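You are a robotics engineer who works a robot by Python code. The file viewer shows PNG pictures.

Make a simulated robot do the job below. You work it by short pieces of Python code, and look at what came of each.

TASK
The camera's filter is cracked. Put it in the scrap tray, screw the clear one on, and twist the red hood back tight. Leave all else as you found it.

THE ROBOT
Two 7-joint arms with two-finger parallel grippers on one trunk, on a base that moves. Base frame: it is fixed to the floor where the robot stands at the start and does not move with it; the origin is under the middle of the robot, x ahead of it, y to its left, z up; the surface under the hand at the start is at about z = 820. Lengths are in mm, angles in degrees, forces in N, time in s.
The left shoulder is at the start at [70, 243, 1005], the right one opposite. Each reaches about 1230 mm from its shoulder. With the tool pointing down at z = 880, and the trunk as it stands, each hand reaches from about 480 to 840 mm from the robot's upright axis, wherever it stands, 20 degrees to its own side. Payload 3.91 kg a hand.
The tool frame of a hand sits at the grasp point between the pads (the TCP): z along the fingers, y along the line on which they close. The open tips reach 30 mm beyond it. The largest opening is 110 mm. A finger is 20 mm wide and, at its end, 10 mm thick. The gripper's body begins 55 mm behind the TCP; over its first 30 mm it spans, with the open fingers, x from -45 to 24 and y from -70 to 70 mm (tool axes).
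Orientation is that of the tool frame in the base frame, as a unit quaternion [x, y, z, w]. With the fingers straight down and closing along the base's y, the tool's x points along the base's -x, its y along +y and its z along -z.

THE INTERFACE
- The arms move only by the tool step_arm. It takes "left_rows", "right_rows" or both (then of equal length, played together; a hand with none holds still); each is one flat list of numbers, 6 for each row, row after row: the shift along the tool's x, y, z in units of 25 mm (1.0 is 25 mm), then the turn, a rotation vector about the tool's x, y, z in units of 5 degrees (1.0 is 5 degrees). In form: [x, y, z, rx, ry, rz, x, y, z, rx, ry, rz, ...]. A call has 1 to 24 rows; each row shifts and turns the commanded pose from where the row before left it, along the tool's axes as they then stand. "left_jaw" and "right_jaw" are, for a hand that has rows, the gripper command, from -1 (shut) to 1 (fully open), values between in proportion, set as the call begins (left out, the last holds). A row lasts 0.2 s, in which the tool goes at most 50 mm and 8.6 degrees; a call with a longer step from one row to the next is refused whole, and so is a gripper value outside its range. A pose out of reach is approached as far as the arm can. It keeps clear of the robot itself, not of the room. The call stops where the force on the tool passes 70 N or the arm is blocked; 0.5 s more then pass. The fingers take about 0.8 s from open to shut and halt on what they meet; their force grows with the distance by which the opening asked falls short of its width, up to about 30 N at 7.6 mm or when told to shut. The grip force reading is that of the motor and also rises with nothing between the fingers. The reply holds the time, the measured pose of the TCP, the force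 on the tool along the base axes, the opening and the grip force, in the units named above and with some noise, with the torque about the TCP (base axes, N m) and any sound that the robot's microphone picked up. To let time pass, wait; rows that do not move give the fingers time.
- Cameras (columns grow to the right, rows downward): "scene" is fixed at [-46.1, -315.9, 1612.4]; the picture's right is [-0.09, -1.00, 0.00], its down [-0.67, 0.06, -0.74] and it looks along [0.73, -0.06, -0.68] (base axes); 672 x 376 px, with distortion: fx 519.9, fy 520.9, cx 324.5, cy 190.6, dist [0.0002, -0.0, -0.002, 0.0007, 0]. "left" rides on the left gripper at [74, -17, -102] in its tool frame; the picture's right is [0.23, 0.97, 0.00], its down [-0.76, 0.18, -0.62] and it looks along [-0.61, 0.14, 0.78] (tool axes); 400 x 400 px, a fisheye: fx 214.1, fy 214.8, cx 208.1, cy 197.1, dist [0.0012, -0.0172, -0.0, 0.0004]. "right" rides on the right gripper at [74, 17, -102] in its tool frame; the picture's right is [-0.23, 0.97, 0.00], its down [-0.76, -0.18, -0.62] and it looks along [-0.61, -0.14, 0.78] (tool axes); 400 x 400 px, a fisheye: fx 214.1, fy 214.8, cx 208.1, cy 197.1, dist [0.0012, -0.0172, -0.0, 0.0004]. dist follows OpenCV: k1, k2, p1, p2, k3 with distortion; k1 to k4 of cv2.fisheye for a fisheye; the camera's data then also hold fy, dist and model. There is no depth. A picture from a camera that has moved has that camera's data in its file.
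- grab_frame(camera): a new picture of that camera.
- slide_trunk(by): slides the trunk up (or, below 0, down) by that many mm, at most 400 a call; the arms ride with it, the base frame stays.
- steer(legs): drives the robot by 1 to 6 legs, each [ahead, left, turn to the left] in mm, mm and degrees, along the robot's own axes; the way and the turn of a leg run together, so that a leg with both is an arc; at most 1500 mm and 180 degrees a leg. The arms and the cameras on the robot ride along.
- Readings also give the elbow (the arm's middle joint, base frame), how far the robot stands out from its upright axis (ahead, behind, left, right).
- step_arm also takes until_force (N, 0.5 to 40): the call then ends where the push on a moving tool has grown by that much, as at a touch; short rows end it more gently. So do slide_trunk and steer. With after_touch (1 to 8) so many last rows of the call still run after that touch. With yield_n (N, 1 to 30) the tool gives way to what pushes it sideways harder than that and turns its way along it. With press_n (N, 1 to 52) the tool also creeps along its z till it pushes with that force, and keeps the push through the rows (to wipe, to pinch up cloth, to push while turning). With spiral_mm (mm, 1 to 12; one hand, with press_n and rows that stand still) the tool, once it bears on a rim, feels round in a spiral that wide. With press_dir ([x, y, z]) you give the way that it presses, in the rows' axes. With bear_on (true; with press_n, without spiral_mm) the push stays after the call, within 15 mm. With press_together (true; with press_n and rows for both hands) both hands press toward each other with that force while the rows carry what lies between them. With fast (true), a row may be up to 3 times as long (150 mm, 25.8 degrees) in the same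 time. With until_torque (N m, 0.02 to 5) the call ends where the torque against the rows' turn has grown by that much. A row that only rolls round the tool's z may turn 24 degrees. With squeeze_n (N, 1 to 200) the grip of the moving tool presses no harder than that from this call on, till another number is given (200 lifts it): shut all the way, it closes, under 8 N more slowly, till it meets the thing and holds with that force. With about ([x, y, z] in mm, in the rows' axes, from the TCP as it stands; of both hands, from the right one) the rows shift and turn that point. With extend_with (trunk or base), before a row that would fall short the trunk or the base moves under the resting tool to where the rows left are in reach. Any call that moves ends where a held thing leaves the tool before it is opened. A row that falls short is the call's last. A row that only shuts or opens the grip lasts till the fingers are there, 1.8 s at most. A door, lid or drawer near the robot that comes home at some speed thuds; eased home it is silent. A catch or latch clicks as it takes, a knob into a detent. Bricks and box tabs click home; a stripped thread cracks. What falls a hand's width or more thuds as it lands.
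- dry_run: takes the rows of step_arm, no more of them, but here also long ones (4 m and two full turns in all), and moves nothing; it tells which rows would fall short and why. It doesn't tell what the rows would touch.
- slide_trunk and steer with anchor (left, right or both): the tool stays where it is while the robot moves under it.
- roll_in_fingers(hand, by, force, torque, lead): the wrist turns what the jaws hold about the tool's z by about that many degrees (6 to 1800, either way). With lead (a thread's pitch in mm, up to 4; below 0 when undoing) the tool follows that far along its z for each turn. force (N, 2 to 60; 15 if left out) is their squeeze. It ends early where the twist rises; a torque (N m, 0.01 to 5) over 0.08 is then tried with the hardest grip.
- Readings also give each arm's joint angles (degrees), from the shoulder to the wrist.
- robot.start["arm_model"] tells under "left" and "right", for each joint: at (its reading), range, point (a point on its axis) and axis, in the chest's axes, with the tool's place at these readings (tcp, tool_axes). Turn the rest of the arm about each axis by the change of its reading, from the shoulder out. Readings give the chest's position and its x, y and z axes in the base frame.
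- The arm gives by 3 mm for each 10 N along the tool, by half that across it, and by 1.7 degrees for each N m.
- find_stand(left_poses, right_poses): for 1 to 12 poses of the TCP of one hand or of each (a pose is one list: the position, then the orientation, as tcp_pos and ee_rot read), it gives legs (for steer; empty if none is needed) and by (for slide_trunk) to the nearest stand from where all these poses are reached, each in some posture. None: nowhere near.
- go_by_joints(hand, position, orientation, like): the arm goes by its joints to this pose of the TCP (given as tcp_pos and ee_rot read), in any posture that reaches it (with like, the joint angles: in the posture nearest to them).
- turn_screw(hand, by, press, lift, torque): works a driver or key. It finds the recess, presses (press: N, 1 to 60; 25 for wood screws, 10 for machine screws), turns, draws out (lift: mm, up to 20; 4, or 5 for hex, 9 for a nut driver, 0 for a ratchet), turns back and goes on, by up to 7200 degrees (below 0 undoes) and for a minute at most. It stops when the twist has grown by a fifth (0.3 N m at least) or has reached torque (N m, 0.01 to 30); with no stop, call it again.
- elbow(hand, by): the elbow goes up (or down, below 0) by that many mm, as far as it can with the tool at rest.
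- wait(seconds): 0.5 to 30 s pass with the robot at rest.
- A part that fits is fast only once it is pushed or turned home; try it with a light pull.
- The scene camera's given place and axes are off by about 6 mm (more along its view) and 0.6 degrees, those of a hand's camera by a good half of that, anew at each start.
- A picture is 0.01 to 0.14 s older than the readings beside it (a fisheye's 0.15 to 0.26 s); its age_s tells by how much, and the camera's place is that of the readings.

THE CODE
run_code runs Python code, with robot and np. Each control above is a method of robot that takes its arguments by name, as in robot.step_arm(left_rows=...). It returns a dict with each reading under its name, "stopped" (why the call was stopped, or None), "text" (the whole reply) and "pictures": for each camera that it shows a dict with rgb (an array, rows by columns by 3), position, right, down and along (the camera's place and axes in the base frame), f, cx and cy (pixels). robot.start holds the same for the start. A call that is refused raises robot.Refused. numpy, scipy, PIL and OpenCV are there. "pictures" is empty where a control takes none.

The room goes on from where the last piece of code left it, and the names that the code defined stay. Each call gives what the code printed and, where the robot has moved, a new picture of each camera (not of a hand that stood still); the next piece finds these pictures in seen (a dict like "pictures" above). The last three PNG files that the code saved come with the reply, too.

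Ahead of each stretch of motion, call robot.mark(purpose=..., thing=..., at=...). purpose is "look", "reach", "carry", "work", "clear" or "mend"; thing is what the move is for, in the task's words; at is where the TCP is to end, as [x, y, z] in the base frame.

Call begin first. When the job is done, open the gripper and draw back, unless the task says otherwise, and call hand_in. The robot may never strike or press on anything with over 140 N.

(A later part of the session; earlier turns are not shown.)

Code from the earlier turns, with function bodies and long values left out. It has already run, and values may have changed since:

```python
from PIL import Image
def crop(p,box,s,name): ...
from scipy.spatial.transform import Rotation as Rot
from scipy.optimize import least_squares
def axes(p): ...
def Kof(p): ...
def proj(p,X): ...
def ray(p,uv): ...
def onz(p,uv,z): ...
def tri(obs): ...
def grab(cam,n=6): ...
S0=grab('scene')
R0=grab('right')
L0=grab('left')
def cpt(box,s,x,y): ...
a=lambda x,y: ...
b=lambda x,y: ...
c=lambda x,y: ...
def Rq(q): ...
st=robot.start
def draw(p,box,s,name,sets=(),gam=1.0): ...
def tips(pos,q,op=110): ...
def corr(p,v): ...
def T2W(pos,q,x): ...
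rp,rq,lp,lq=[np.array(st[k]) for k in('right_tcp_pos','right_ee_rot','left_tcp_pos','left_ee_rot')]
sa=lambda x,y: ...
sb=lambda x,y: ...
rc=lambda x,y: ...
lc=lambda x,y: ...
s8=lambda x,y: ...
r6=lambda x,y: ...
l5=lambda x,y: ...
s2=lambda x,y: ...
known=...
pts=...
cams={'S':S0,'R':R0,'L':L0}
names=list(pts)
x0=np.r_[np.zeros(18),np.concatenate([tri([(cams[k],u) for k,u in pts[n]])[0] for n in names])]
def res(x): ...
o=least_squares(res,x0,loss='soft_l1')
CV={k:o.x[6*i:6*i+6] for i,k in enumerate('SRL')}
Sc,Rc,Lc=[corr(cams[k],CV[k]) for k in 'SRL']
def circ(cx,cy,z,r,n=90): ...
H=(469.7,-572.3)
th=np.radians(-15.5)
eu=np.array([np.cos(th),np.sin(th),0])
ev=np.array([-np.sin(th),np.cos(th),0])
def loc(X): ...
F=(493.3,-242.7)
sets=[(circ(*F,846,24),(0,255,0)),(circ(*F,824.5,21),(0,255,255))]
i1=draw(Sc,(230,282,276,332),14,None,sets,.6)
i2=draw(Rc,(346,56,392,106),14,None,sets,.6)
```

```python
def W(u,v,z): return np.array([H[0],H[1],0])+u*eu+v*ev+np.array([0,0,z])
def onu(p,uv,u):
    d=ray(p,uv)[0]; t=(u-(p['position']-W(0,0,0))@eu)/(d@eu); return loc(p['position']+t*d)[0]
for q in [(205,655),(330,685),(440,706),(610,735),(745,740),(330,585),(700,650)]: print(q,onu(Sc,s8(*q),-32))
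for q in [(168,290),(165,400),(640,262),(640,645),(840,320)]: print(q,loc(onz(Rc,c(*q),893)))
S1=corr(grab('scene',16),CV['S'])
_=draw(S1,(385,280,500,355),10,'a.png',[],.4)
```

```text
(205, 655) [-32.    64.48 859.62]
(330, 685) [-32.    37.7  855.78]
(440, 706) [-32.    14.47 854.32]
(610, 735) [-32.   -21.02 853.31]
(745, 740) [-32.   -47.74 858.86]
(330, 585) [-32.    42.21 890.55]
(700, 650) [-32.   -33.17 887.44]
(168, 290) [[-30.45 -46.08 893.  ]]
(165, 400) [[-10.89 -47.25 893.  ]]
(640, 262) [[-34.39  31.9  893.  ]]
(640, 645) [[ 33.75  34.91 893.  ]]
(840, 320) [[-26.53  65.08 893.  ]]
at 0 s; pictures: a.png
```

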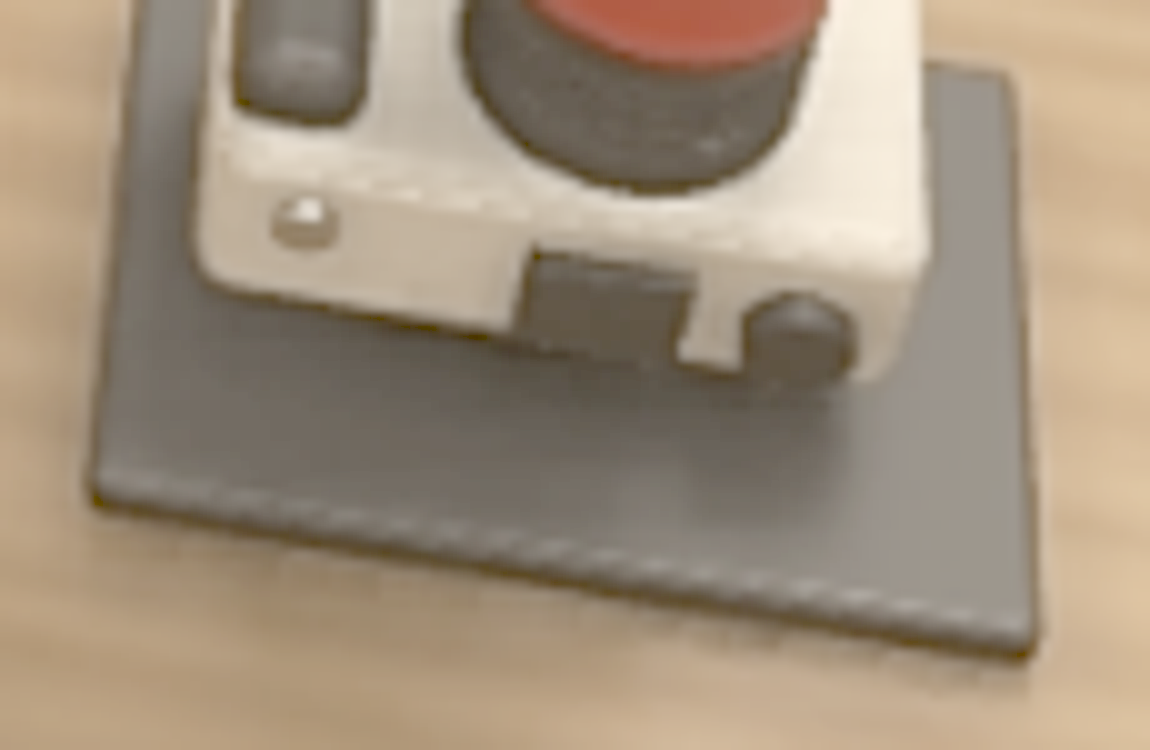

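```python
last=dict(st)
def Rdown(yaw): return Rot.from_euler('z',yaw,degrees=True).as_matrix()@np.diag([-1.,1,-1])
def yawof(R): return np.degrees(np.arctan2(-R[0,1],R[1,1]))
def pose(h): return np.array(last[h+'_tcp_pos'],float),Rq(last[h+'_ee_rot'])
def rows_from(p0,R0_,poses):
    out=[];p,R=np.array(p0,float),R0_
    for p1,R1 in poses:
        out+=list(R.T@(np.array(p1)-p)/25)+list(Rot.from_matrix(R.T@R1).as_rotvec(degrees=True)/5); p,R=np.array(p1,float),R1
    return [float(v) for v in out]
def show(r,hs=('right',)):
    global last
    last.update({k:v for k,v in r.items() if k!='pictures'})
    print('t',r.get('t'),'stopped',r.get('stopped'))
    for h in hs:
        p,R=pose(h); print(h,p,'yaw %.1f'%yawof(R),'z-axis',np.round(R[:,2]*57.3,2)[:2],'F',r[h+'_force'],'T',r[h+'_ft_torque'],'open',r[h+'_opening'],'grip',r[h+'_grip_force'],'\n  j',r[h+'_joint angles'],'elbow',r[h+'_elbow'])
    std=('t:','left_','right_','trunk travel','robot x','stands out','chest ')
    ex=[l for l in r['text'].split('\n') if not l.startswith(std)]
    if ex: print('  >>',' | '.join(ex))
    return r
for h in('left','right'):
    p,R=pose(h)
    for nm,X in {'lens':(469.7,-572.3,965),'tray':(618,-279,862),'clear':(493,-243,858)}.items():
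        for yw in (0,-45):
            r=robot.dry_run(**{h+'_rows':rows_from(p,R,[((X[0],X[1],1060),Rdown(yw)),(X,Rdown(yw))])})
            print(h,nm,yw,r['text'][:400])
```

```text
left lens 0 left hand would fall short: row 1, 2 (row 1: the arm would meet the other arm; short by 118.0 mm and 0.0 degrees; no clear posture reaches the last pose from here; it does with the base -71.0 mm ahead and -71.0 to the left and the trunk moved by 150.0; with extend_with the robot looks for a place from which the rows are in reach)
left lens -45 left hand would fall short: row 1, 2 (row 1: the arm would meet the other arm; short by 118.0 mm and 10.0 degrees; no clear posture reaches the last pose from here; it does with the base -71.0 mm ahead and -71.0 to the left and the trunk moved by 150.0; with extend_with the robot looks for a place from which the rows are in reach)
left tray 0 every row is in reach
left tray -45 every row is in reach
left clear 0 every row is in reach
left clear -45 every row is in reach
right lens 0 every row is in reach
right lens -45 every row is in reach
right tray 0 every row is in reach
right tray -45 every row is in reach
right clear 0 every row is in reach
right clear -45 every row is in reach
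at 0 s; pictures: scene
```

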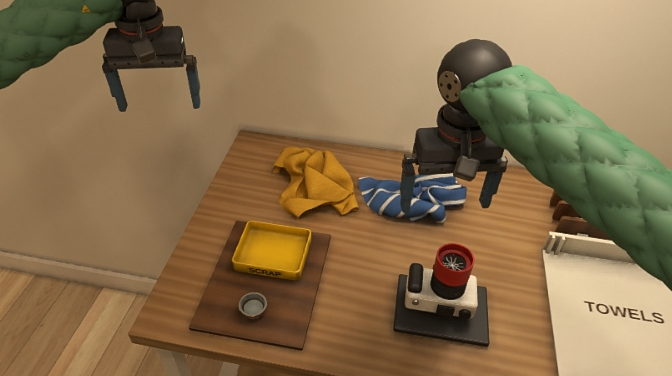

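```python
pl,Rl=pose('left'); pr,Rr=pose('right')
for yw in (0,-45,-90,45):
  for park in ((430,-780,1100),(330,-740,1100)):
    r=robot.dry_run(left_rows=rows_from(pl,Rl,[(pl,Rl),((469.7,-572.3,1030),Rdown(yw)),((469.7,-572.3,960),Rdown(yw))]),
                right_rows=rows_from(pr,Rr,[(park,Rdown(0))]*3))
    print(yw,park,r['text'][:330])
AM=st['arm_model']
def fk(h,j,rd=None):
    rd=rd or last; m=AM[h]; Rr_=np.eye(3); t=np.zeros(3); P=[]
    for i in range(7):
        a=np.array(m['axis'][i]); a=a/np.linalg.norm(a); p=np.array(m['point'][i]); Ri=Rot.from_rotvec(a*np.radians(j[i]-m['at'][i])).as_matrix()
        P.append(Rr_@p+t); t=Rr_@(p-Ri@p)+t; Rr_=Rr_@Ri
    C=np.array(rd['chest axes']).T; c0=np.array(rd['chest position'])
    return C@(Rr_@np.array(m['tcp'])+t)+c0, C@Rr_@np.array(m['tool_axes']).T, np.array(P)@C.T+c0
print(fk('left',st['left_joint angles'])[:2])
def ik(h,X,R,j0):
    lo,hi=np.array(AM[h]['range']).T; j0=np.clip(j0,lo+.5,hi-.5)
    def f(j):
        p,Rj,_=fk(h,j); return np.r_[p-X,5*Rot.from_matrix(Rj@R.T).as_rotvec(degrees=True),0.02*(j-j0)]
    o=least_squares(f,j0,bounds=(lo,hi)); return o.x,np.linalg.norm(o.fun[:6])
for h in('left','right'):
    for X in [(469.7,-572.3,965),(618,-279,862),(493,-243,858),(618,-279,1000)]:
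        j,e=ik(h,np.array(X),Rdown(0),st[h+'_joint angles']); print(h,X,j,round(e,1),fk(h,j)[2][3])
```

```text
0 (430, -780, 1100) left hand would fall short: row 2, 3 (row 2: joint 2 at its end (1 is at the shoulder); short by 74.0 mm and 0.0 degrees; no clear posture reaches the last pose from here; it does with the base -71.0 mm ahead and -71.0 to the left and the trunk moved by 150.0; with extend_with the robot looks for a place from which the rows are 
0 (330, -740, 1100) left hand would fall short: row 2, 3 (row 2: joint 2 at its end (1 is at the shoulder); short by 73.0 mm and 0.0 degrees; no clear posture reaches the last pose from here; it does with the base -71.0 mm ahead and -71.0 to the left and the trunk moved by 150.0; with extend_with the robot looks for a place from which the rows are 
-45 (430, -780, 1100) left hand would fall short: row 2, 3 (row 2: joint 2 at its end (1 is at the shoulder); short by 74.0 mm and 6.0 degrees; no clear posture reaches the last pose from here; it does with the base -71.0 mm ahead and -71.0 to the left and the trunk moved by 150.0; with extend_with the robot looks for a place from which the rows are 
-45 (330, -740, 1100) left hand would fall short: row 2, 3 (row 2: joint 2 at its end (1 is at the shoulder); short by 73.0 mm and 6.0 degrees; no clear posture reaches the last pose from here; it does with the base -71.0 mm ahead and -71.0 to the left and the trunk moved by 150.0; with extend_with the robot looks for a place from which the rows are 
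-90 (430, -780, 1100) left hand would fall short: row 2, 3 (row 2: joint 2 at its end (1 is at the shoulder); short by 74.0 mm and 12.0 degrees; no clear posture reaches the last pose from here; it does with the base -71.0 mm ahead and -71.0 to the left and the trunk moved by 150.0; with extend_with the robot looks for a place from which the rows are
-90 (330, -740, 1100) left hand would fall short: row 2, 3 (row 2: joint 2 at its end (1 is at the shoulder); short by 73.0 mm and 12.0 degrees; no clear posture reaches the last pose from here; it does with the base -71.0 mm ahead and -71.0 to the left and the trunk moved by 150.0; with extend_with the robot looks for a place from which the rows are
45 (430, -780, 1100) left hand would fall short: row 2, 3 (row 2: joint 2 at its end (1 is at the shoulder); short by 75.0 mm and 6.0 degrees; no clear posture reaches the last pose from here; it does with the base -71.0 mm ahead and -71.0 to the left and the trunk moved by 150.0; with extend_with the robot looks for a place from which the rows are 
45 (330, -740, 1100) left hand would fall short: row 2, 3 (row 2: joint 2 at its end (1 is at the shoulder); short by 73.0 mm and 6.0 degrees; no clear posture reaches the last pose from here; it does with the base -71.0 mm ahead and -71.0 to the left and the trunk moved by 150.0; with extend_with the robot looks for a place from which the rows are 
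(array([ 708.69, -103.87, 1145.87]), array([[-1.  ,  0.  ,  0.01],
       [ 0.  ,  1.  , -0.  ],
       [-0.01, -0.  , -1.  ]]))
left (469.7, -572.3, 965) [110.29 -23.   -89.99  77.03 -70.46  79.97 -80.52] 60.1 [ 523.8    -2.51 1172.92]
left (618, -279, 862) [ 85.54   0.88 -80.46  95.02 -93.67  99.8  -86.54] 0.0 [610.68 214.69 969.39]
left (493, -243, 858) [ 84.06   3.01 -80.35 111.82 -92.1  100.84 -71.88] 0.0 [610.25 234.79 955.43]
left (618, -279, 1000) [ 94.04  -0.5  -74.27  91.64 -85.35 105.53 -86.67] 0.0 [ 608.94  202.54 1053.45]
right (469.7, -572.3, 965) [ 28.13 114.53 -24.   126.03 111.14 -82.49  23.71] 0.0 [   1.02 -740.31 1207.08]
right (618, -279, 862) [-34.1  139.9   24.46 124.55 116.49 -53.29  51.35] 0.0 [ 335.89 -578.55 1337.18]
right (493, -243, 858) [-28.82 138.17  24.6  140.31 110.03 -51.18  65.92] 0.0 [ 299.25 -591.16 1351.15]
right (618, -279, 1000) [-22.57 140.34  26.27 120.84 129.11 -64.15  43.52] 0.0 [ 264.98 -574.52 1386.68]
at 0 s; pictures: scene
```

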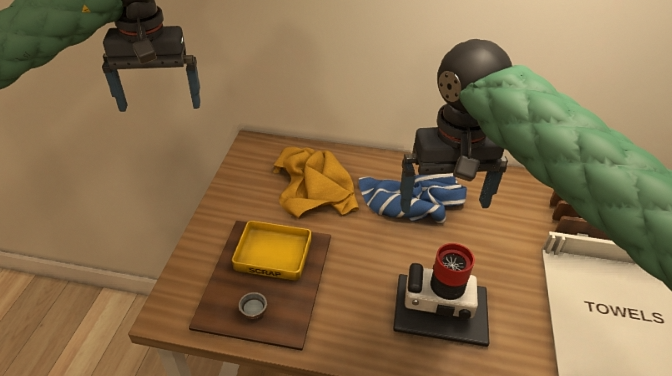

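```python
from scipy.interpolate import CubicSpline, PchipInterpolator
def prof(n):
    # trapezoid-like progress
    k=max(1,min(3,n//3)); v=np.array([min(1,(i+1)/(k+1),(n-i)/(k+1)) for i in range(n)]); return np.cumsum(v)/v.sum()
def path(wps,yaw1=None,vmax=35,wmax=8.0,h='right',start=None,n=None):
    p0,R0_=start or pose(h); y0=cur_yaw if start is None else yawof(R0_)
    if start is None: y0=cur_yaw+((yawof(R0_)-cur_yaw+180)%360-180)
    y1=y0 if yaw1 is None else yaw1
    P=np.array([p0]+[np.array(w,float) for w in wps]); d=np.r_[0,np.cumsum(np.maximum(np.linalg.norm(np.diff(P,axis=0),axis=1),1e-3))]
    f=PchipInterpolator(d/d[-1],P)
    for m in ([n] if n else range(1,49)):
        s=prof(m); Q=f(s); Y=y0+(y1-y0)*s
        if np.linalg.norm(np.diff(np.vstack([p0,Q]),axis=0),axis=1).max()<=vmax and np.abs(np.diff(np.r_[y0,Y])).max()<=wmax: break
    return rows_from(p0,R0_,[(q,Rdown(y)) for q,y in zip(Q,Y)]),y1
cur_yaw=0.
def jaw(mm): return float(np.clip(mm/55-1,-1,1))
def go(wps,yaw1=None,op=None,vmax=35,wmax=8.0,n=None,**kw):
    global cur_yaw
    rows,y1=path(wps,yaw1,vmax,wmax,n=n); assert len(rows)<=144,len(rows)
    if op is not None: kw['right_jaw']=jaw(op)
    r=robot.step_arm(right_rows=rows,**kw); cur_yaw=y1; return show(r)
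rows,_=path([(469.7,-572.3,1012)],-110); print(len(rows)//6, robot.dry_run(right_rows=rows)['text'][:200])
robot.mark(purpose='reach',thing='red hood',at=[469.7,-572.3,970])
r=go([(469.7,-572.3,1012)],-110,op=80)
R1=grab('right'); pose1=pose('right')
sets=[(circ(*H,966,29.3),(0,255,0)),(circ(*H,930,29.3),(0,255,255)),(circ(*H,954,18),(0,0,255)),(tips(last['right_tcp_pos'],last['right_ee_rot'],last['right_opening']),(255,255,0))]
_=draw(corr(R1,CV['R']),(110,40,340,240),5,'a.png',sets,.7)
```

```text
17 every row is in reach
t 4.5 stopped None
right [ 468.4 -571.1 1015. ] yaw -109.8 z-axis [-0.19 -0.13] F [0.2, -0.3, 0.8] T [0.01, 0.0, 0.01] open 80.2 grip 0.1 
  j [20.2, 130.3, -20.7, 125.1, 123.7, -72.8, 125.2] elbow [-13.7, -664.1, 1337.5]
  >> right joints allow a turn about the tool's z of: [60.0, -310.0]
at 5 s; pictures: scene, right, a.png
```

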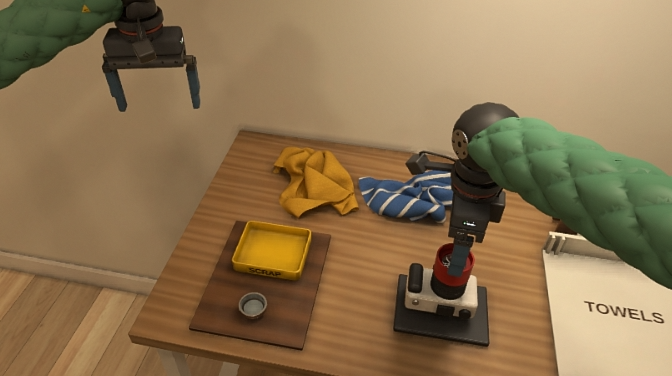

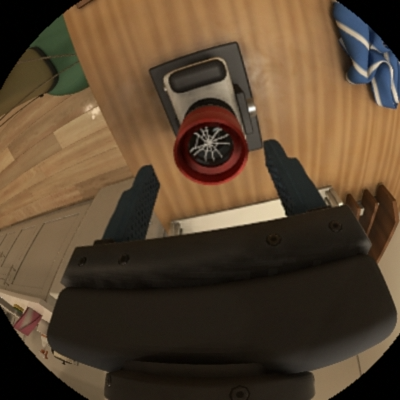

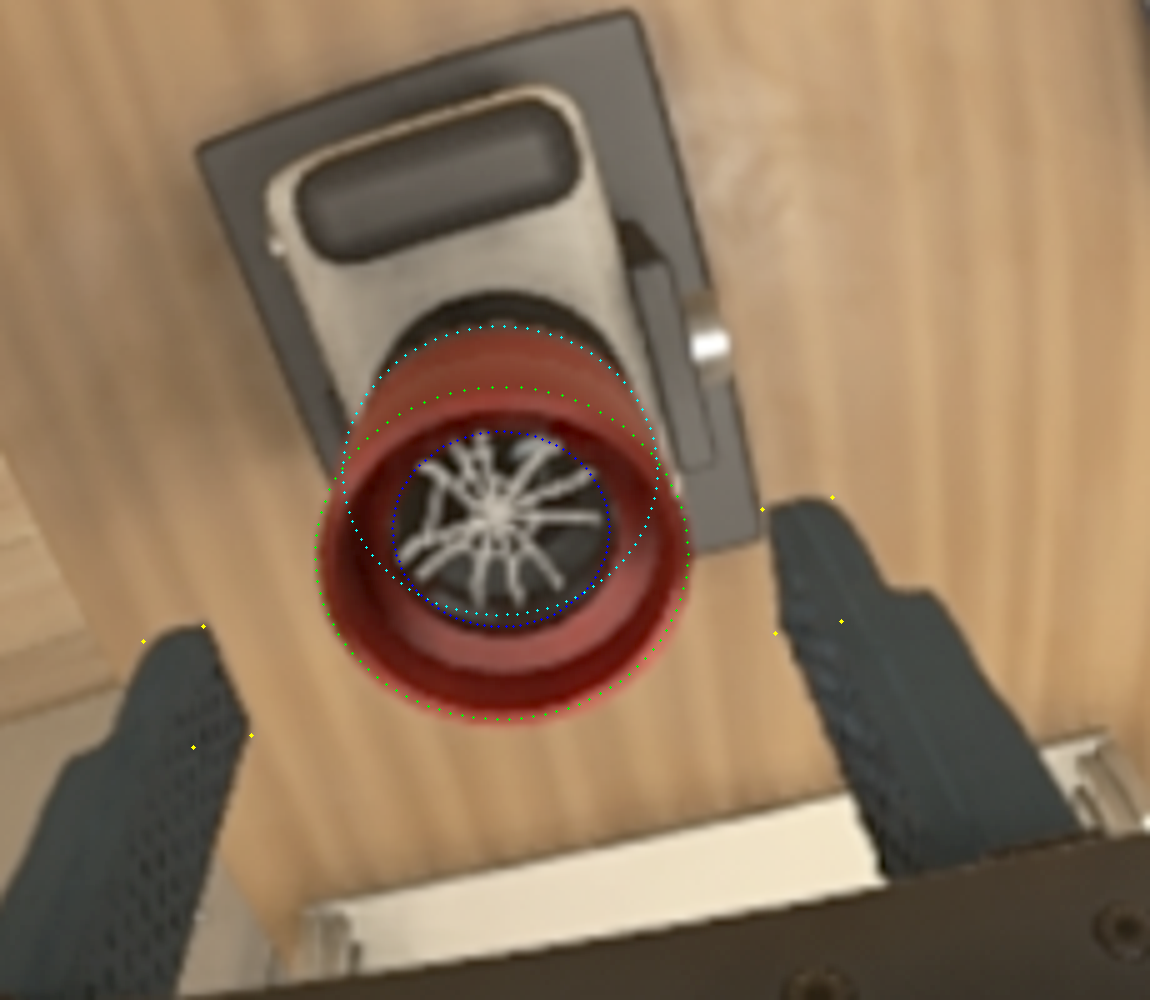

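```python
def rd(n=4,h='right',quiet=False):
    rs=[robot.grab_frame(camera=h) for i in range(n)]
    r=dict(rs[-1])
    for k in('_tcp_pos','_force','_ft_torque','_opening'): r[h+k]=np.round(np.mean([x[h+k] for x in rs],0),3).tolist()
    q=np.array([x[h+'_ee_rot'] for x in rs]); q*=np.sign(q@q[0])[:,None]; r[h+'_ee_rot']=q.mean(0).tolist()
    p=dict(r['pictures'][h]); p['rgb']=np.clip(np.mean([x['pictures'][h]['rgb'].astype(float) for x in rs],0)+.5,0,255).astype(np.uint8)
    for k in('position','right','down','along'): p[k]=np.mean([x['pictures'][h][k] for x in rs],0)
    show(r); p['tcp']=pose(h); return p
R1=rd(6); print(last['chest position'],last['robot x, y, heading'],last['trunk travel left (down, up)'])
from scipy.ndimage import map_coordinates, gaussian_filter
def edgepts(p,c,z,r,angs,chan,w=2.5,sign=0):
    # strongest radial edge near a circle, returned as pixels
    im=gaussian_filter(chan(p['rgb'].astype(float)),0.5); out=[]
    rr=np.linspace(r-w,r+w,41)
    for a_ in np.radians(angs):
        U=proj(p,np.c_[c[0]+rr*np.cos(a_),c[1]+rr*np.sin(a_),np.full(len(rr),z)])
        v=map_coordinates(im,[U[:,1],U[:,0]],order=3); g=np.gradient(v); g=np.abs(g) if sign==0 else g*sign
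        i=np.argmax(g)
        if 1<i<len(rr)-2: out.append(U[i])
    return np.array(out)
def fitc(obs,x0,fix=None):
    def f(x):
        x=x.copy()
        for k,v in (fix or {}).items(): x[k]=v
        return np.concatenate([np.linalg.norm(onz(p,U,x[2])[:,:2]-x[:2],axis=1)-x[3] for p,U in obs])
    o=least_squares(f,np.array(x0,float),loss='soft_l1',f_scale=.4); x=o.x
    for k,v in (fix or {}).items(): x[k]=v
    return x,float(np.std(f(x)))
red=lambda im:(im[...,0]-im[...,1])/(im.sum(2)+30)
R1c=corr(R1,CV['R'])
def far(p,c,span=75): 
    a0=np.degrees(np.arctan2(c[1]-p['position'][1],c[0]-p['position'][0])); return np.arange(a0-span,a0+span,4)
obs=[(p,edgepts(p,H,966,29.3,far(p,H),red,3,-1)) for p in (Sc,Rc,R1c)]
print(fitc(obs,[*H,966,29.3])); print(fitc(obs[2:],[*H,966,29.3],{2:966,3:29.3}))
obs2=[(p,edgepts(p,H,954,18.3,far(p,H,180),red,3,1)) for p in (Rc,R1c)]
print(fitc(obs2,[*H,954,18.3]))
```

```text
Traceback (most recent call last):
  File "code11", line 10, in <module>
    R1=rd(6); print(last['chest position'],last['robot x, y, heading'],last['trunk travel left (down, up)'])
  File "code11", line 5, in rd
    for k in('_tcp_pos','_force','_ft_torque','_opening'): r[h+k]=np.round(np.mean([x[h+k] for x in rs],0),3).tolist()
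                                                                                    ~^^^^^
KeyError: 'right_tcp_pos'
at 5 s; pictures: none, as the robot has not moved
```

```python
g=robot.grab_frame(camera='right'); print(g.keys(), g['text'][:300])
def grab(cam,n=6):
    ps=[robot.grab_frame(camera=cam)['pictures'][cam] for i in range(n)]
    p=dict(ps[-1]); p['rgb']=np.clip(np.mean([x['rgb'].astype(float) for x in ps],0)+.5,0,255).astype(np.uint8)
    for k in('position','right','down','along'): p[k]=np.mean([x[k] for x in ps],0)
    return p
def mount(p,pos,R): return (p['position']-pos)@R, axes(p)@R
print(mount(st['pictures']['right'],rp,Rq(rq))); print(mount(r['pictures']['right'],*pose('right')))
MP,MA=mount(r['pictures']['right'],*pose('right'))
def tcp_of(p):
    R=Rot.from_matrix(axes(p).T@MA).as_matrix(); return p['position']-R@MP,R
R1=grab('right'); print(tcp_of(R1)[0],yawof(tcp_of(R1)[1]), R1['position']-r['pictures']['right']['position'])
print(last['chest position'],last['robot x, y, heading'],last['trunk travel left (down, up)'])
from scipy.ndimage import map_coordinates, gaussian_filter
def edgepts(p,c,z,r,angs,chan,w=2.5,sign=0):
    im=gaussian_filter(chan(p['rgb'].astype(float)),0.5); out=[]
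    rr=np.linspace(r-w,r+w,41)
    for a_ in np.radians(angs):
        U=proj(p,np.c_[c[0]+rr*np.cos(a_),c[1]+rr*np.sin(a_),np.full(len(rr),z)])
        v=map_coordinates(im,[U[:,1],U[:,0]],order=3); g=np.gradient(v); g=np.abs(g) if sign==0 else g*sign
        i=np.argmax(g)
        if 1<i<len(rr)-2: out.append(U[i])
    return np.array(out)
def fitc(obs,x0,fix=None):
    def f(x):
        x=x.copy()
        for k,v in (fix or {}).items(): x[k]=v
        return np.concatenate([np.linalg.norm(onz(p,U,x[2])[:,:2]-x[:2],axis=1)-x[3] for p,U in obs])
    o=least_squares(f,np.array(x0,float),loss='soft_l1',f_scale=.4); x=o.x
    for k,v in (fix or {}).items(): x[k]=v
    return x,float(np.std(f(x)))
red=lambda im:(im[...,0]-im[...,1])/(im.sum(2)+30)
R1c=corr(R1,CV['R'])
def far(p,c,span=75): 
    a0=np.degrees(np.arctan2(c[1]-p['position'][1],c[0]-p['position'][0])); return np.arange(a0-span,a0+span,4)
obs=[(p,edgepts(p,H,966,29.3,far(p,H),red,3,-1)) for p in (Sc,Rc,R1c)]
print(fitc(obs,[*H,966,29.3])); print(fitc(obs[2:],[*H,966,29.3],{2:966,3:29.3}))
obs2=[(p,edgepts(p,H,954,18.3,far(p,H,180),red,3,1)) for p in (Rc,R1c)]
print(fitc(obs2,[*H,954,18.3]))
```

```text
dict_keys(['stopped', 'text', 'taken', 'pictures']) taken
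(array([  73.  ,   17.5 , -100.97]), array([[-0.23,  0.97,  0.  ],
       [-0.76, -0.18, -0.62],
       [-0.61, -0.14,  0.78]]))
Traceback (most recent call last):
  File "code12", line 9, in <module>
    print(mount(st['pictures']['right'],rp,Rq(rq))); print(mount(r['pictures']['right'],*pose('right')))
                                                                 ~~~~~~~~~~~~~^^^^^^^^^
KeyError: 'right'
at 5 s; pictures: none, as the robot has not moved
```

```python
print(r['pictures'].keys(), seen.keys())
print(mount(seen['right'],*pose('right')))
MP=np.array([74,17,-102.]); MA=mount(st['pictures']['right'],rp,Rq(rq))[1]
def tcp_of(p):
    R=Rot.from_matrix(axes(p).T@MA).as_matrix(); return p['position']-R@MP,R
R1=grab('right'); print(tcp_of(R1)[0],yawof(tcp_of(R1)[1]), tcp_of(R0)[0])
for i in range(4): print(robot.grab_frame(camera='right')['pictures']['right']['position'])
print(last['chest position'],last['robot x, y, heading'],last['trunk travel left (down, up)'])
from scipy.ndimage import map_coordinates, gaussian_filter
def edgepts(p,c,z,r,angs,chan,w=2.5,sign=0):
    im=gaussian_filter(chan(p['rgb'].astype(float)),0.5); out=[]
    rr=np.linspace(r-w,r+w,41)
    for a_ in np.radians(angs):
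        U=proj(p,np.c_[c[0]+rr*np.cos(a_),c[1]+rr*np.sin(a_),np.full(len(rr),z)])
        v=map_coordinates(im,[U[:,1],U[:,0]],order=3); g=np.gradient(v); g=np.abs(g) if sign==0 else g*sign
        i=np.argmax(g)
        if 1<i<len(rr)-2: out.append(U[i])
    return np.array(out)
def fitc(obs,x0,fix=None):
    def f(x):
        x=x.copy()
        for k,v in (fix or {}).items(): x[k]=v
        return np.concatenate([np.linalg.norm(onz(p,U,x[2])[:,:2]-x[:2],axis=1)-x[3] for p,U in obs])
    o=least_squares(f,np.array(x0,float),loss='soft_l1',f_scale=.4); x=o.x
    for k,v in (fix or {}).items(): x[k]=v
    return x,float(np.std(f(x)))
red=lambda im:(im[...,0]-im[...,1])/(im.sum(2)+30)
R1c=corr(R1,CV['R'])
def far(p,c,span=75): 
    a0=np.degrees(np.arctan2(c[1]-p['position'][1],c[0]-p['position'][0])); return np.arange(a0-span,a0+span,4)
obs=[(p,edgepts(p,H,966,29.3,far(p,H),red,3,-1)) for p in (Sc,Rc,R1c)]
print(fitc(obs,[*H,966,29.3])); print(fitc(obs[2:],[*H,966,29.3],{2:966,3:29.3}))
obs2=[(p,edgepts(p,H,954,18.3,far(p,H,180),red,3,1)) for p in (Rc,R1c)]
print(fitc(obs2,[*H,954,18.3]))
```

```text
dict_keys([]) dict_keys(['scene', 'right', 'left'])
(array([  73.45,   17.85, -101.08]), array([[-0.23,  0.97,  0.  ],
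       [-0.76, -0.18, -0.62],
       [-0.61, -0.14,  0.78]]))
[ 469.13 -571.96 1014.07] -109.7638279273142 [ 499.2  -546.9  1084.07]
[ 510.4 -507.8 1115.8]
[ 510.4 -507.8 1115.8]
[ 510.4 -507.8 1115.8]
[ 510.4 -507.8 1115.8]
[6.9, -4.0, 1004.9] [-1.0, -2.1, 0.1] [-450.0, 490.0]
(array([ 469.43, -572.34,  967.01,   26.85]), 0.48962162772234924)
(array([ 470.3 , -570.44,  966.  ,   29.3 ]), 0.570840821849966)
(array([ 469.6 , -572.15,  954.17,   17.98]), 0.8902952656475267)
at 5 s; pictures: none, as the robot has not moved
```

```python
H=(469.6,-572.2)
robot.mark(purpose='reach',thing='red hood',at=[H[0],H[1],968])
r=go([(H[0],H[1],968)],-110,vmax=14)
```

```text
t 6.0 stopped None
right [ 469.1 -571.7  966.6] yaw -110.4 z-axis [ 0.32 -0.06] F [-1.3, -0.5, -0.4] T [0.01, 0.02, 0.0] open 80.2 grip 0.0 
  j [18.6, 128.5, -23.6, 127.0, 119.7, -68.4, 127.4] elbow [-1.3, -677.2, 1322.9]
  >> right joints allow a turn about the tool's z of: [60.0, -310.0]
at 6 s; pictures: scene, right
```

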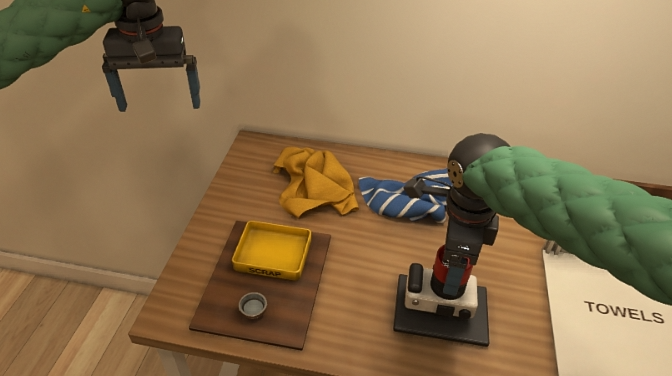

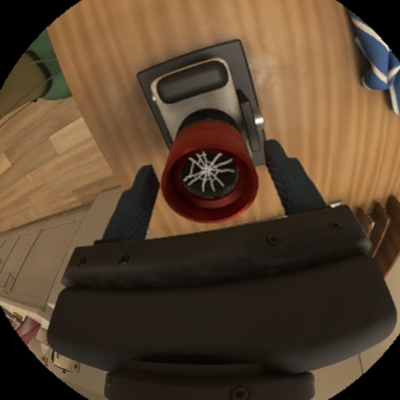

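```python
R2=grab('right')
r=show(robot.step_arm(right_rows=[0]*6,right_jaw=-1,squeeze_n=20))
R3=grab('right')
sets=[(circ(*H,966,29.3),(0,255,0)),(circ(*H,930,29.3),(0,255,255)),(circ(*H,954,18),(0,0,255)),(tips(last['right_tcp_pos'],last['right_ee_rot'],last['right_opening']),(255,255,0))]
_=draw(corr(R3,CV['R']),(110,70,310,240),5,'a.png',sets,.7)
```

```text
t 7.3 stopped None
right [ 469.2 -573.2  967. ] yaw -110.3 z-axis [0.12 0.22] F [-1.1, -0.2, -0.2] T [-0.05, -0.06, 0.03] open 58.6 grip 17.5 
  j [18.5, 128.4, -23.5, 126.8, 119.9, -68.6, 127.2] elbow [0.6, -675.8, 1322.4]
  >> right joints allow a turn about the tool's z of: [60.0, -310.0]
at 7 s; pictures: scene, right, a.png
```

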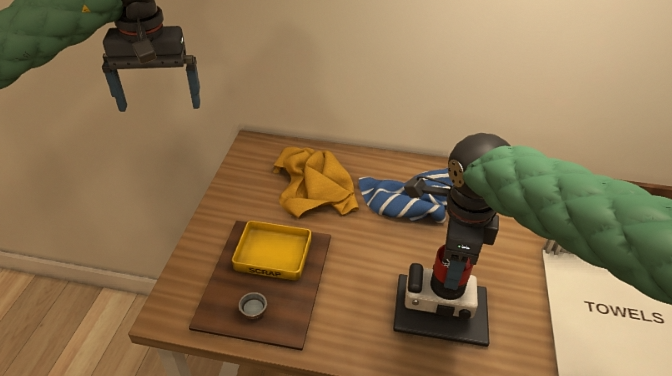

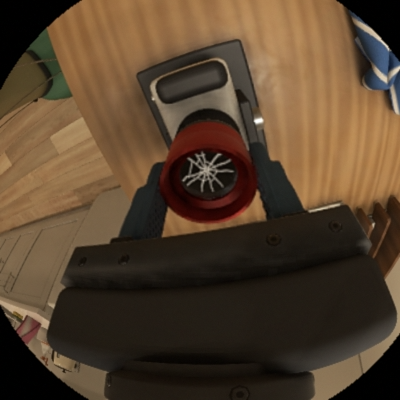

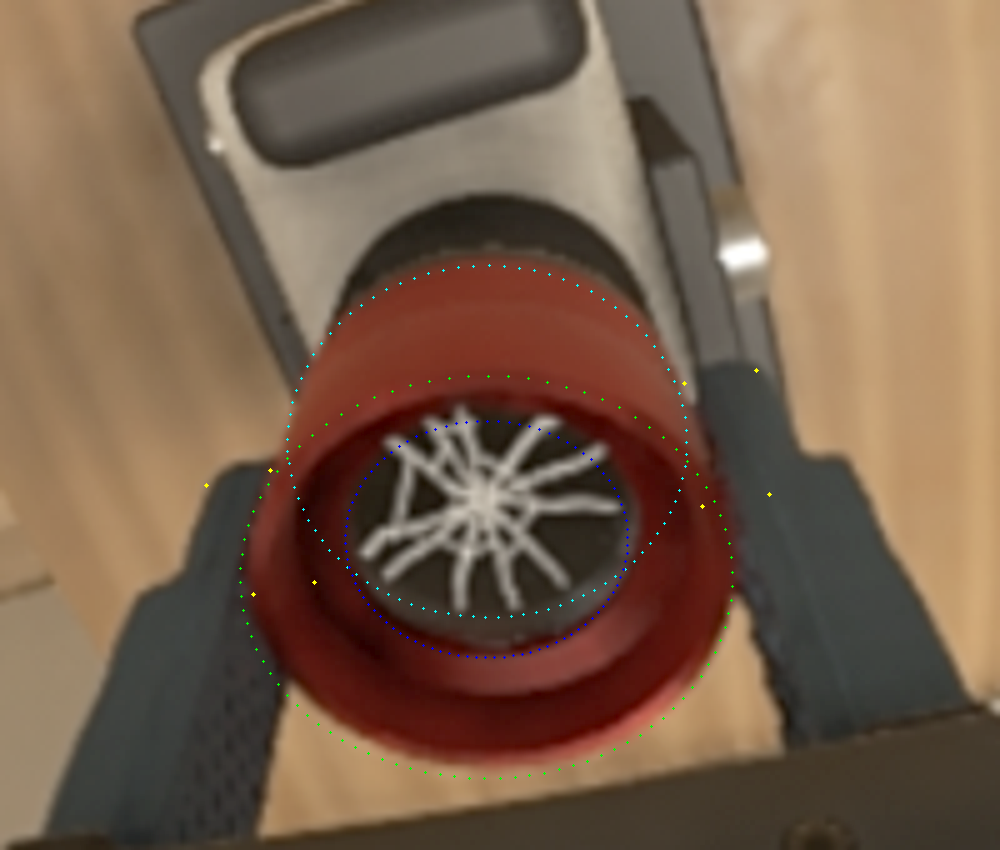

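```python
robot.mark(purpose='work',thing='red hood',at=[H[0],H[1],968])
def twist(degs,dz=None,**kw):
    # degs: per-row turn about tool z (positive tightens); dz: per-row shift along tool z in mm
    global cur_yaw
    rows=[]
    for i,d in enumerate(degs): rows+=[0,0,(0 if dz is None else dz[i])/25,0,0,d/5]
    y0=yawof(pose('right')[1]); r=show(robot.step_arm(right_rows=[float(v) for v in rows],**kw))
    exp=cur_yaw-sum(degs); y=yawof(pose('right')[1])
    if r['stopped'] or abs((y-exp+180)%360-180)>3:
        # unwrap between start and expected
        c=[y+360*k for k in range(-3,4)]; lo,hi=min(cur_yaw,exp)-5,max(cur_yaw,exp)+5
        c=[v for v in c if lo<=v<=hi]; cur_yaw=c[0] if c else exp
    else: cur_yaw=exp
    return r
r=twist([-2,-3,-4,-5,-6,-7,-7,-6],until_torque=0.9)
R4=grab('right'); S4=grab('scene')
i1=draw(R3,(130,80,290,240),4,None,[],.6); i2=draw(R4,(130,80,290,240),4,None,[],.6); Image.fromarray(np.hstack([i1,i2])).save('a.png')
```

```text
t 9.3 stopped None
right [ 469.6 -573.2  967.4] yaw -70.4 z-axis [0.04 0.25] F [0.0, -4.7, -0.2] T [-0.04, 0.18, -0.03] open 58.5 grip 17.9 
  j [23.0, 122.3, -23.0, 126.7, 115.9, -75.2, 91.0] elbow [-6.4, -709.2, 1272.8]
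  >> right joints allow a turn about the tool's z of: [100.0, -270.0]
at 9 s; pictures: scene, right, a.png
```

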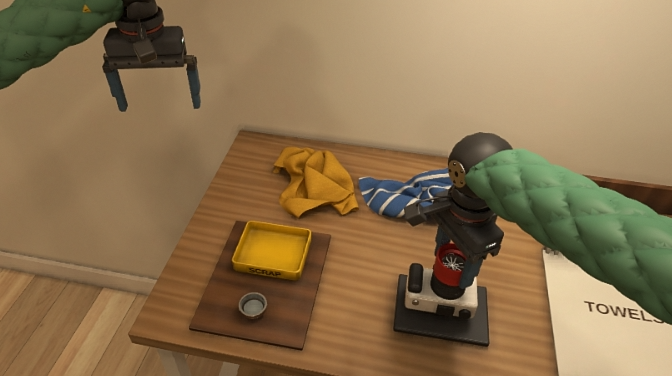

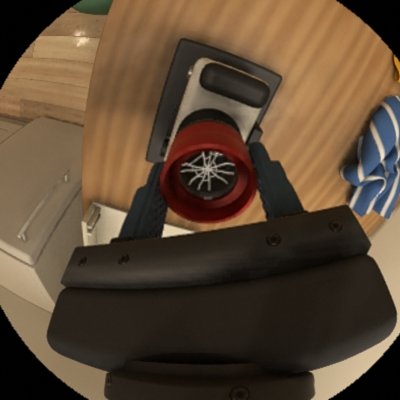

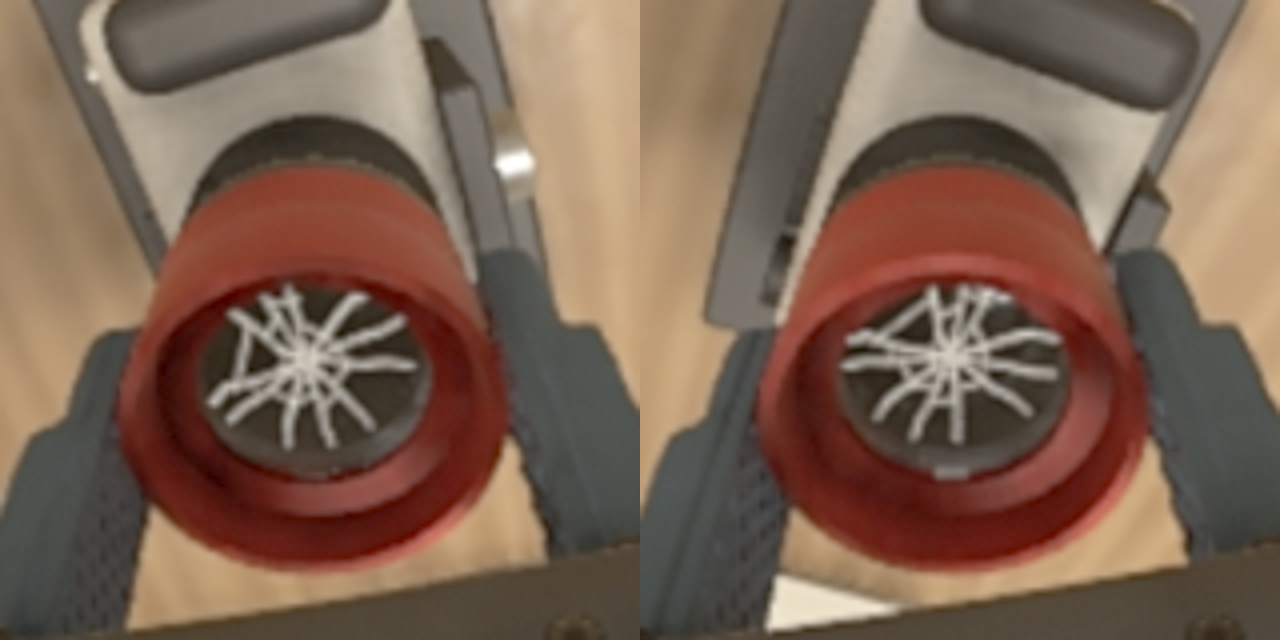

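```python
r=twist([-8,-14,-17,-17,-17,-17,-14,-6],until_torque=0.5,press_n=2.5,press_dir=[0,0,-1])
R5=grab('right'); print(cur_yaw)
i1=draw(R4,(130,80,290,240),4,None,[],.6); i2=draw(R5,(130,80,290,240),4,None,[],.6); Image.fromarray(np.hstack([i1,i2])).save('a.png')
```

```text
t 11.3 stopped None
right [ 471.1 -572.4  971. ] yaw 39.9 z-axis [-0.04  0.11] F [-1.0, 0.1, -1.3] T [0.01, -0.03, 0.0] open 58.5 grip 17.2 
  j [35.9, 109.8, -26.1, 126.6, 109.3, -89.1, -13.7] elbow [-2.7, -756.1, 1159.3]
  >> right joints allow a turn about the tool's z of: [210.0, -160.0]
40
at 11 s; pictures: scene, right, a.png
```

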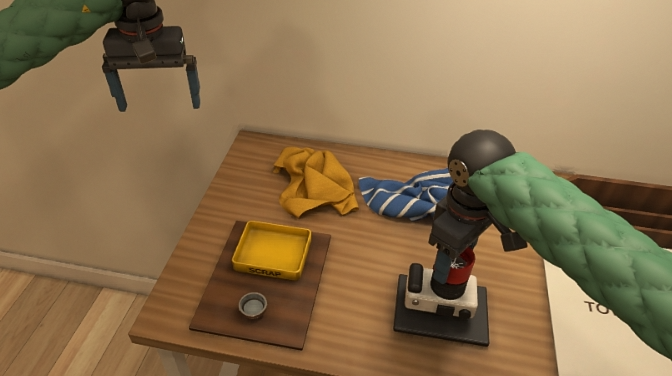

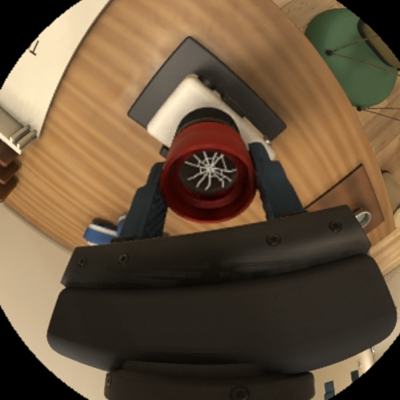

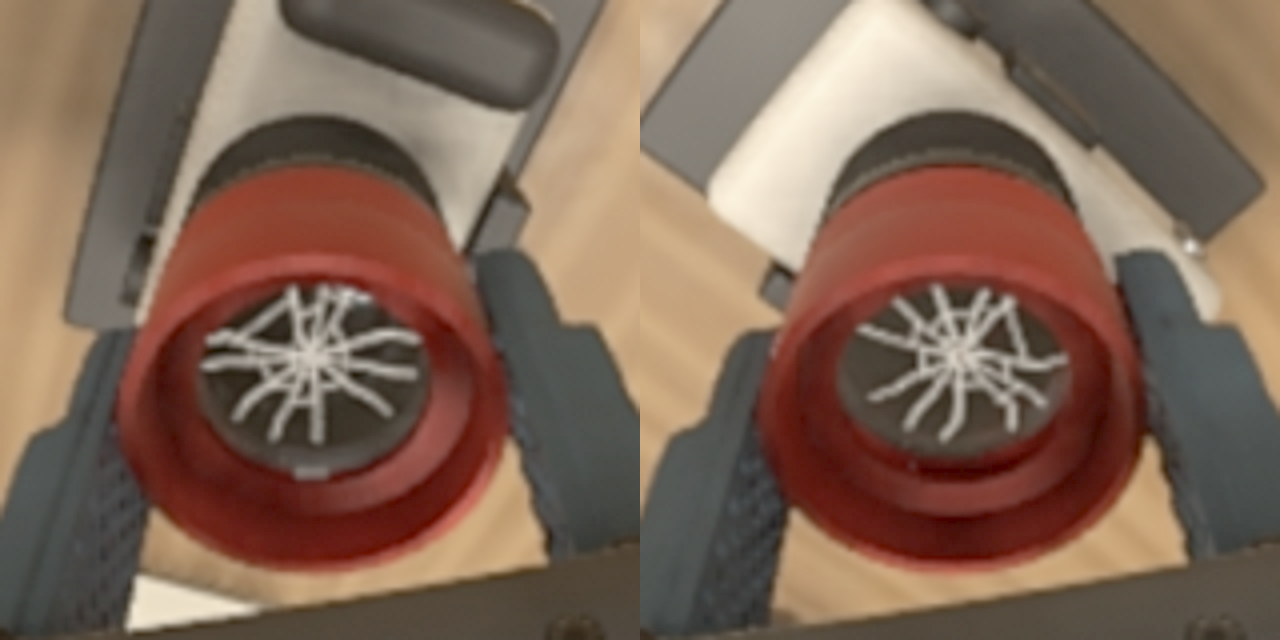

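```python
r=twist([-8,-14,-16,-14,-8],until_torque=0.5,press_n=2.5,press_dir=[0,0,-1])
R6=grab('right'); print(cur_yaw)
i1=draw(R5,(130,80,290,240),4,None,[],.6); i2=draw(R6,(130,80,290,240),4,None,[],.6); Image.fromarray(np.hstack([i1,i2])).save('a.png')
```

```text
t 12.8 stopped None
right [ 471.4 -572.2  974.3] yaw 99.8 z-axis [-0.07 -0.09] F [-0.9, -0.3, -0.4] T [-0.02, 0.03, -0.01] open 58.5 grip 17.5 
  j [41.3, 106.3, -28.5, 126.5, 107.6, -93.7, -72.1] elbow [6.0, -764.7, 1127.2]
  >> right joints allow a turn about the tool's z of: [270.0, -100.0]
100
at 13 s; pictures: scene, right, a.png
```

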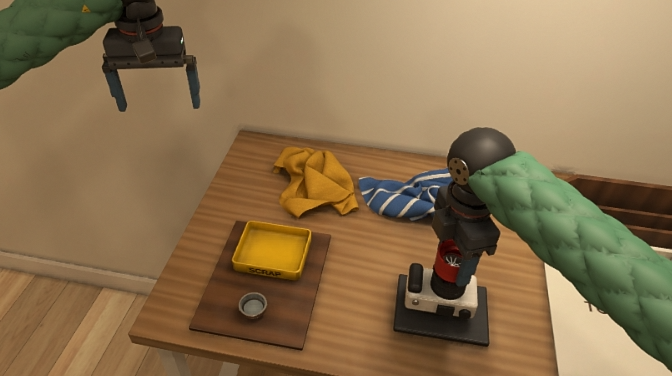

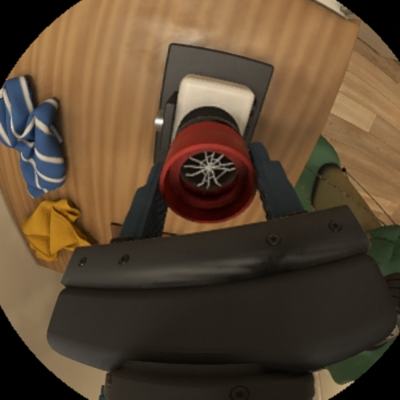

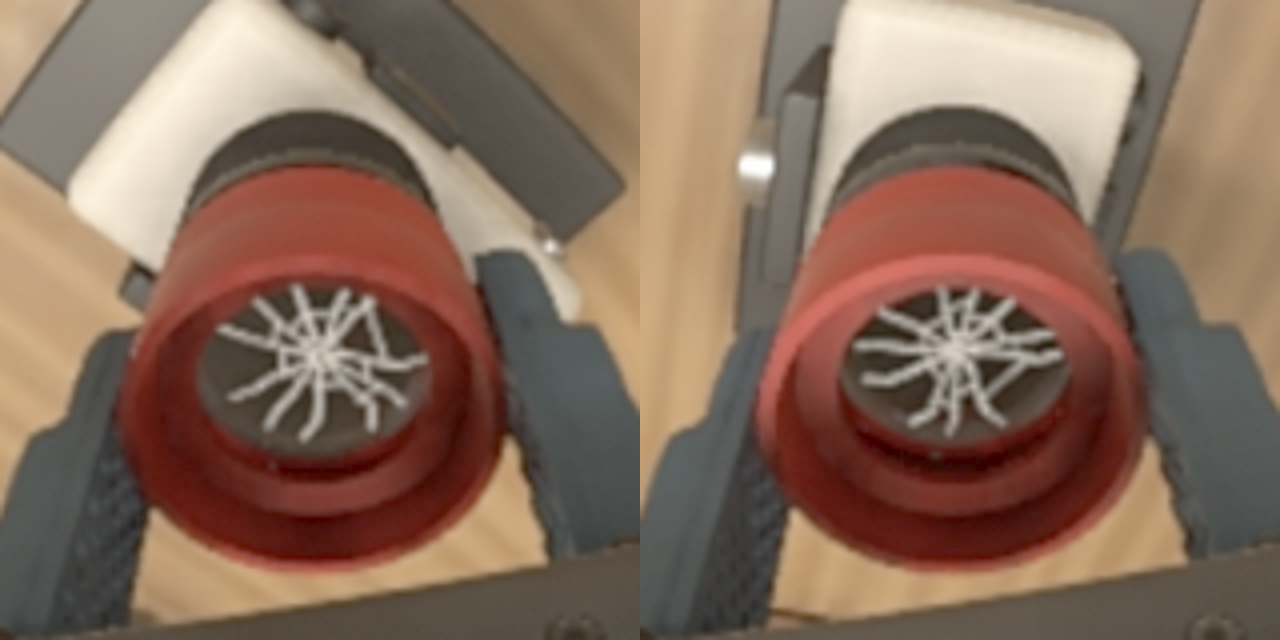

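```python
robot.mark(purpose='carry',thing='red hood',at=[492,-418,857])
r=show(robot.step_arm(right_rows=[0,0,-5/25,0,0,0]*5,until_force=6))
R7=grab('right'); S7=corr(grab('scene'),CV['S'])
i1=draw(R7,(130,80,290,240),4,None,[],.6); i2=draw(S7,(410,225,490,305),8,None,[],.6); Image.fromarray(np.hstack([i1,i2])).save('a.png')
```

```text
t 14.3 stopped None
right [ 469.4 -572.2 1000. ] yaw 99.7 z-axis [ 0.01 -0.16] F [0.9, 0.1, -0.7] T [0.0, 0.01, 0.0] open 58.5 grip 17.3 
  j [41.5, 105.7, -25.3, 125.5, 109.2, -96.7, -71.8] elbow [8.1, -769.4, 1124.4]
  >> right joints allow a turn about the tool's z of: [270.0, -100.0]
at 14 s; pictures: scene, right, a.png
```

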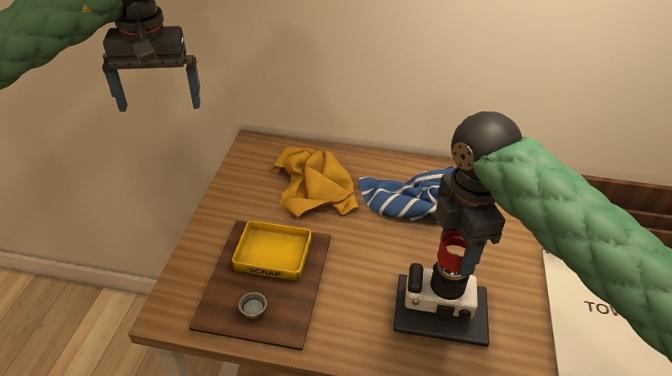

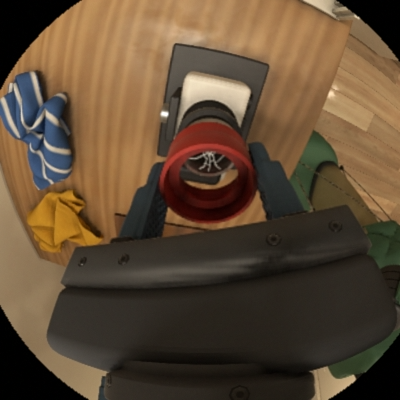

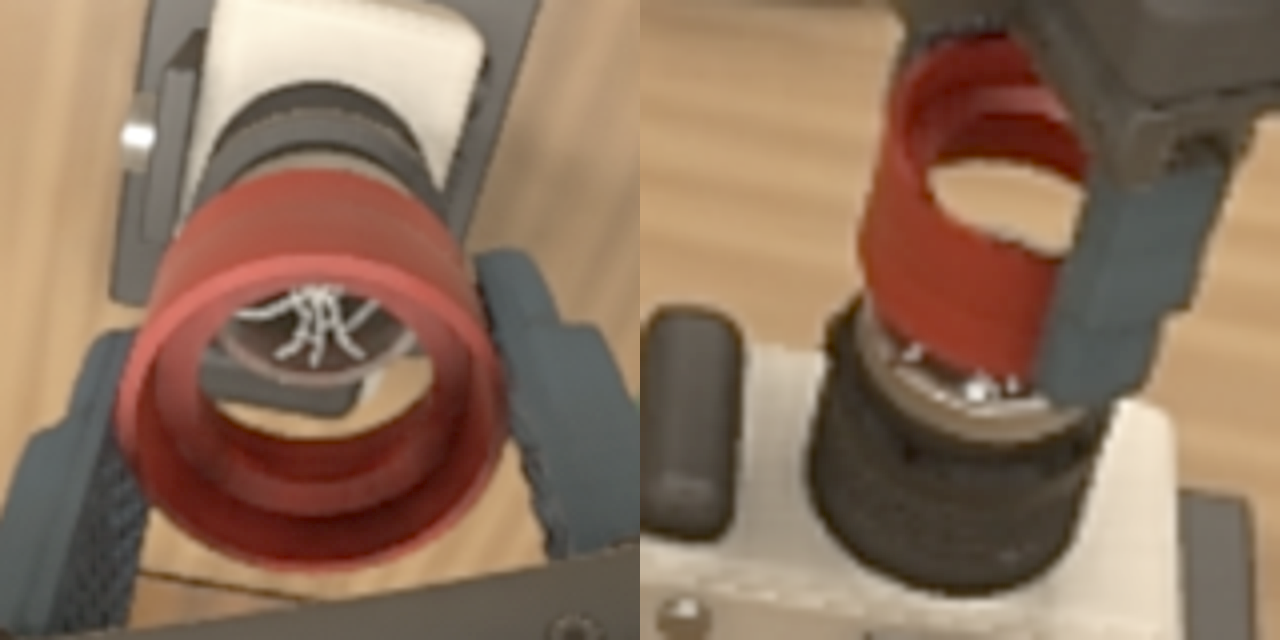

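```python
HP=(492.,-416.)
wps=[(472,-555,1008),(485,-470,995),(491,-422,935),(HP[0],HP[1],866)]
rows,_=path(wps,0); print(len(rows)//6, robot.dry_run(right_rows=rows)['text'][:200])
r=go(wps,0)
r=show(robot.step_arm(right_rows=[0,0,2/25,0,0,0]*8,until_force=3))
R8=grab('right'); S8=corr(grab('scene'),CV['S'])
i1=draw(R8,(130,80,290,240),4,None,[],.6); i2=draw(S8,(410,235,490,315),8,None,[],.6); Image.fromarray(np.hstack([i1,i2])).save('a.png')
```

```text
16 every row is in reach
t 18.0 stopped None
right [ 494.  -414.8  866.5] yaw -0.1 z-axis [0.23 0.34] F [-0.5, 1.4, 0.1] T [-0.02, 0.02, 0.02] open 58.5 grip 17.2 
  j [-7.3, 114.2, 4.3, 137.1, 103.9, -69.7, 47.2] elbow [136.3, -737.2, 1222.5]
  >> right joints allow a turn about the tool's z of: [140.0, -220.0]
t 20.1 stopped stopped in row 8 (right hand): the force on the tool changed by as much as was asked; the commanded pose now lies on the row's line, as far along as the tool got
right [ 493.2 -416.1  854.1] yaw 0.0 z-axis [0.11 0.34] F [-1.1, 0.2, 0.3] T [0.01, 0.02, 0.0] open 58.5 grip 17.9 
  j [-9.1, 114.2, 4.5, 137.1, 102.6, -68.7, 47.6] elbow [142.2, -736.4, 1220.2]
  >> right joints allow a turn about the tool's z of: [140.0, -220.0] | stopped in row 8 (right hand): the force on the tool changed by as much as was asked; the commanded pose now lies on the row's line, as far along as the tool got
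at 20 s; pictures: scene, right, a.png
```

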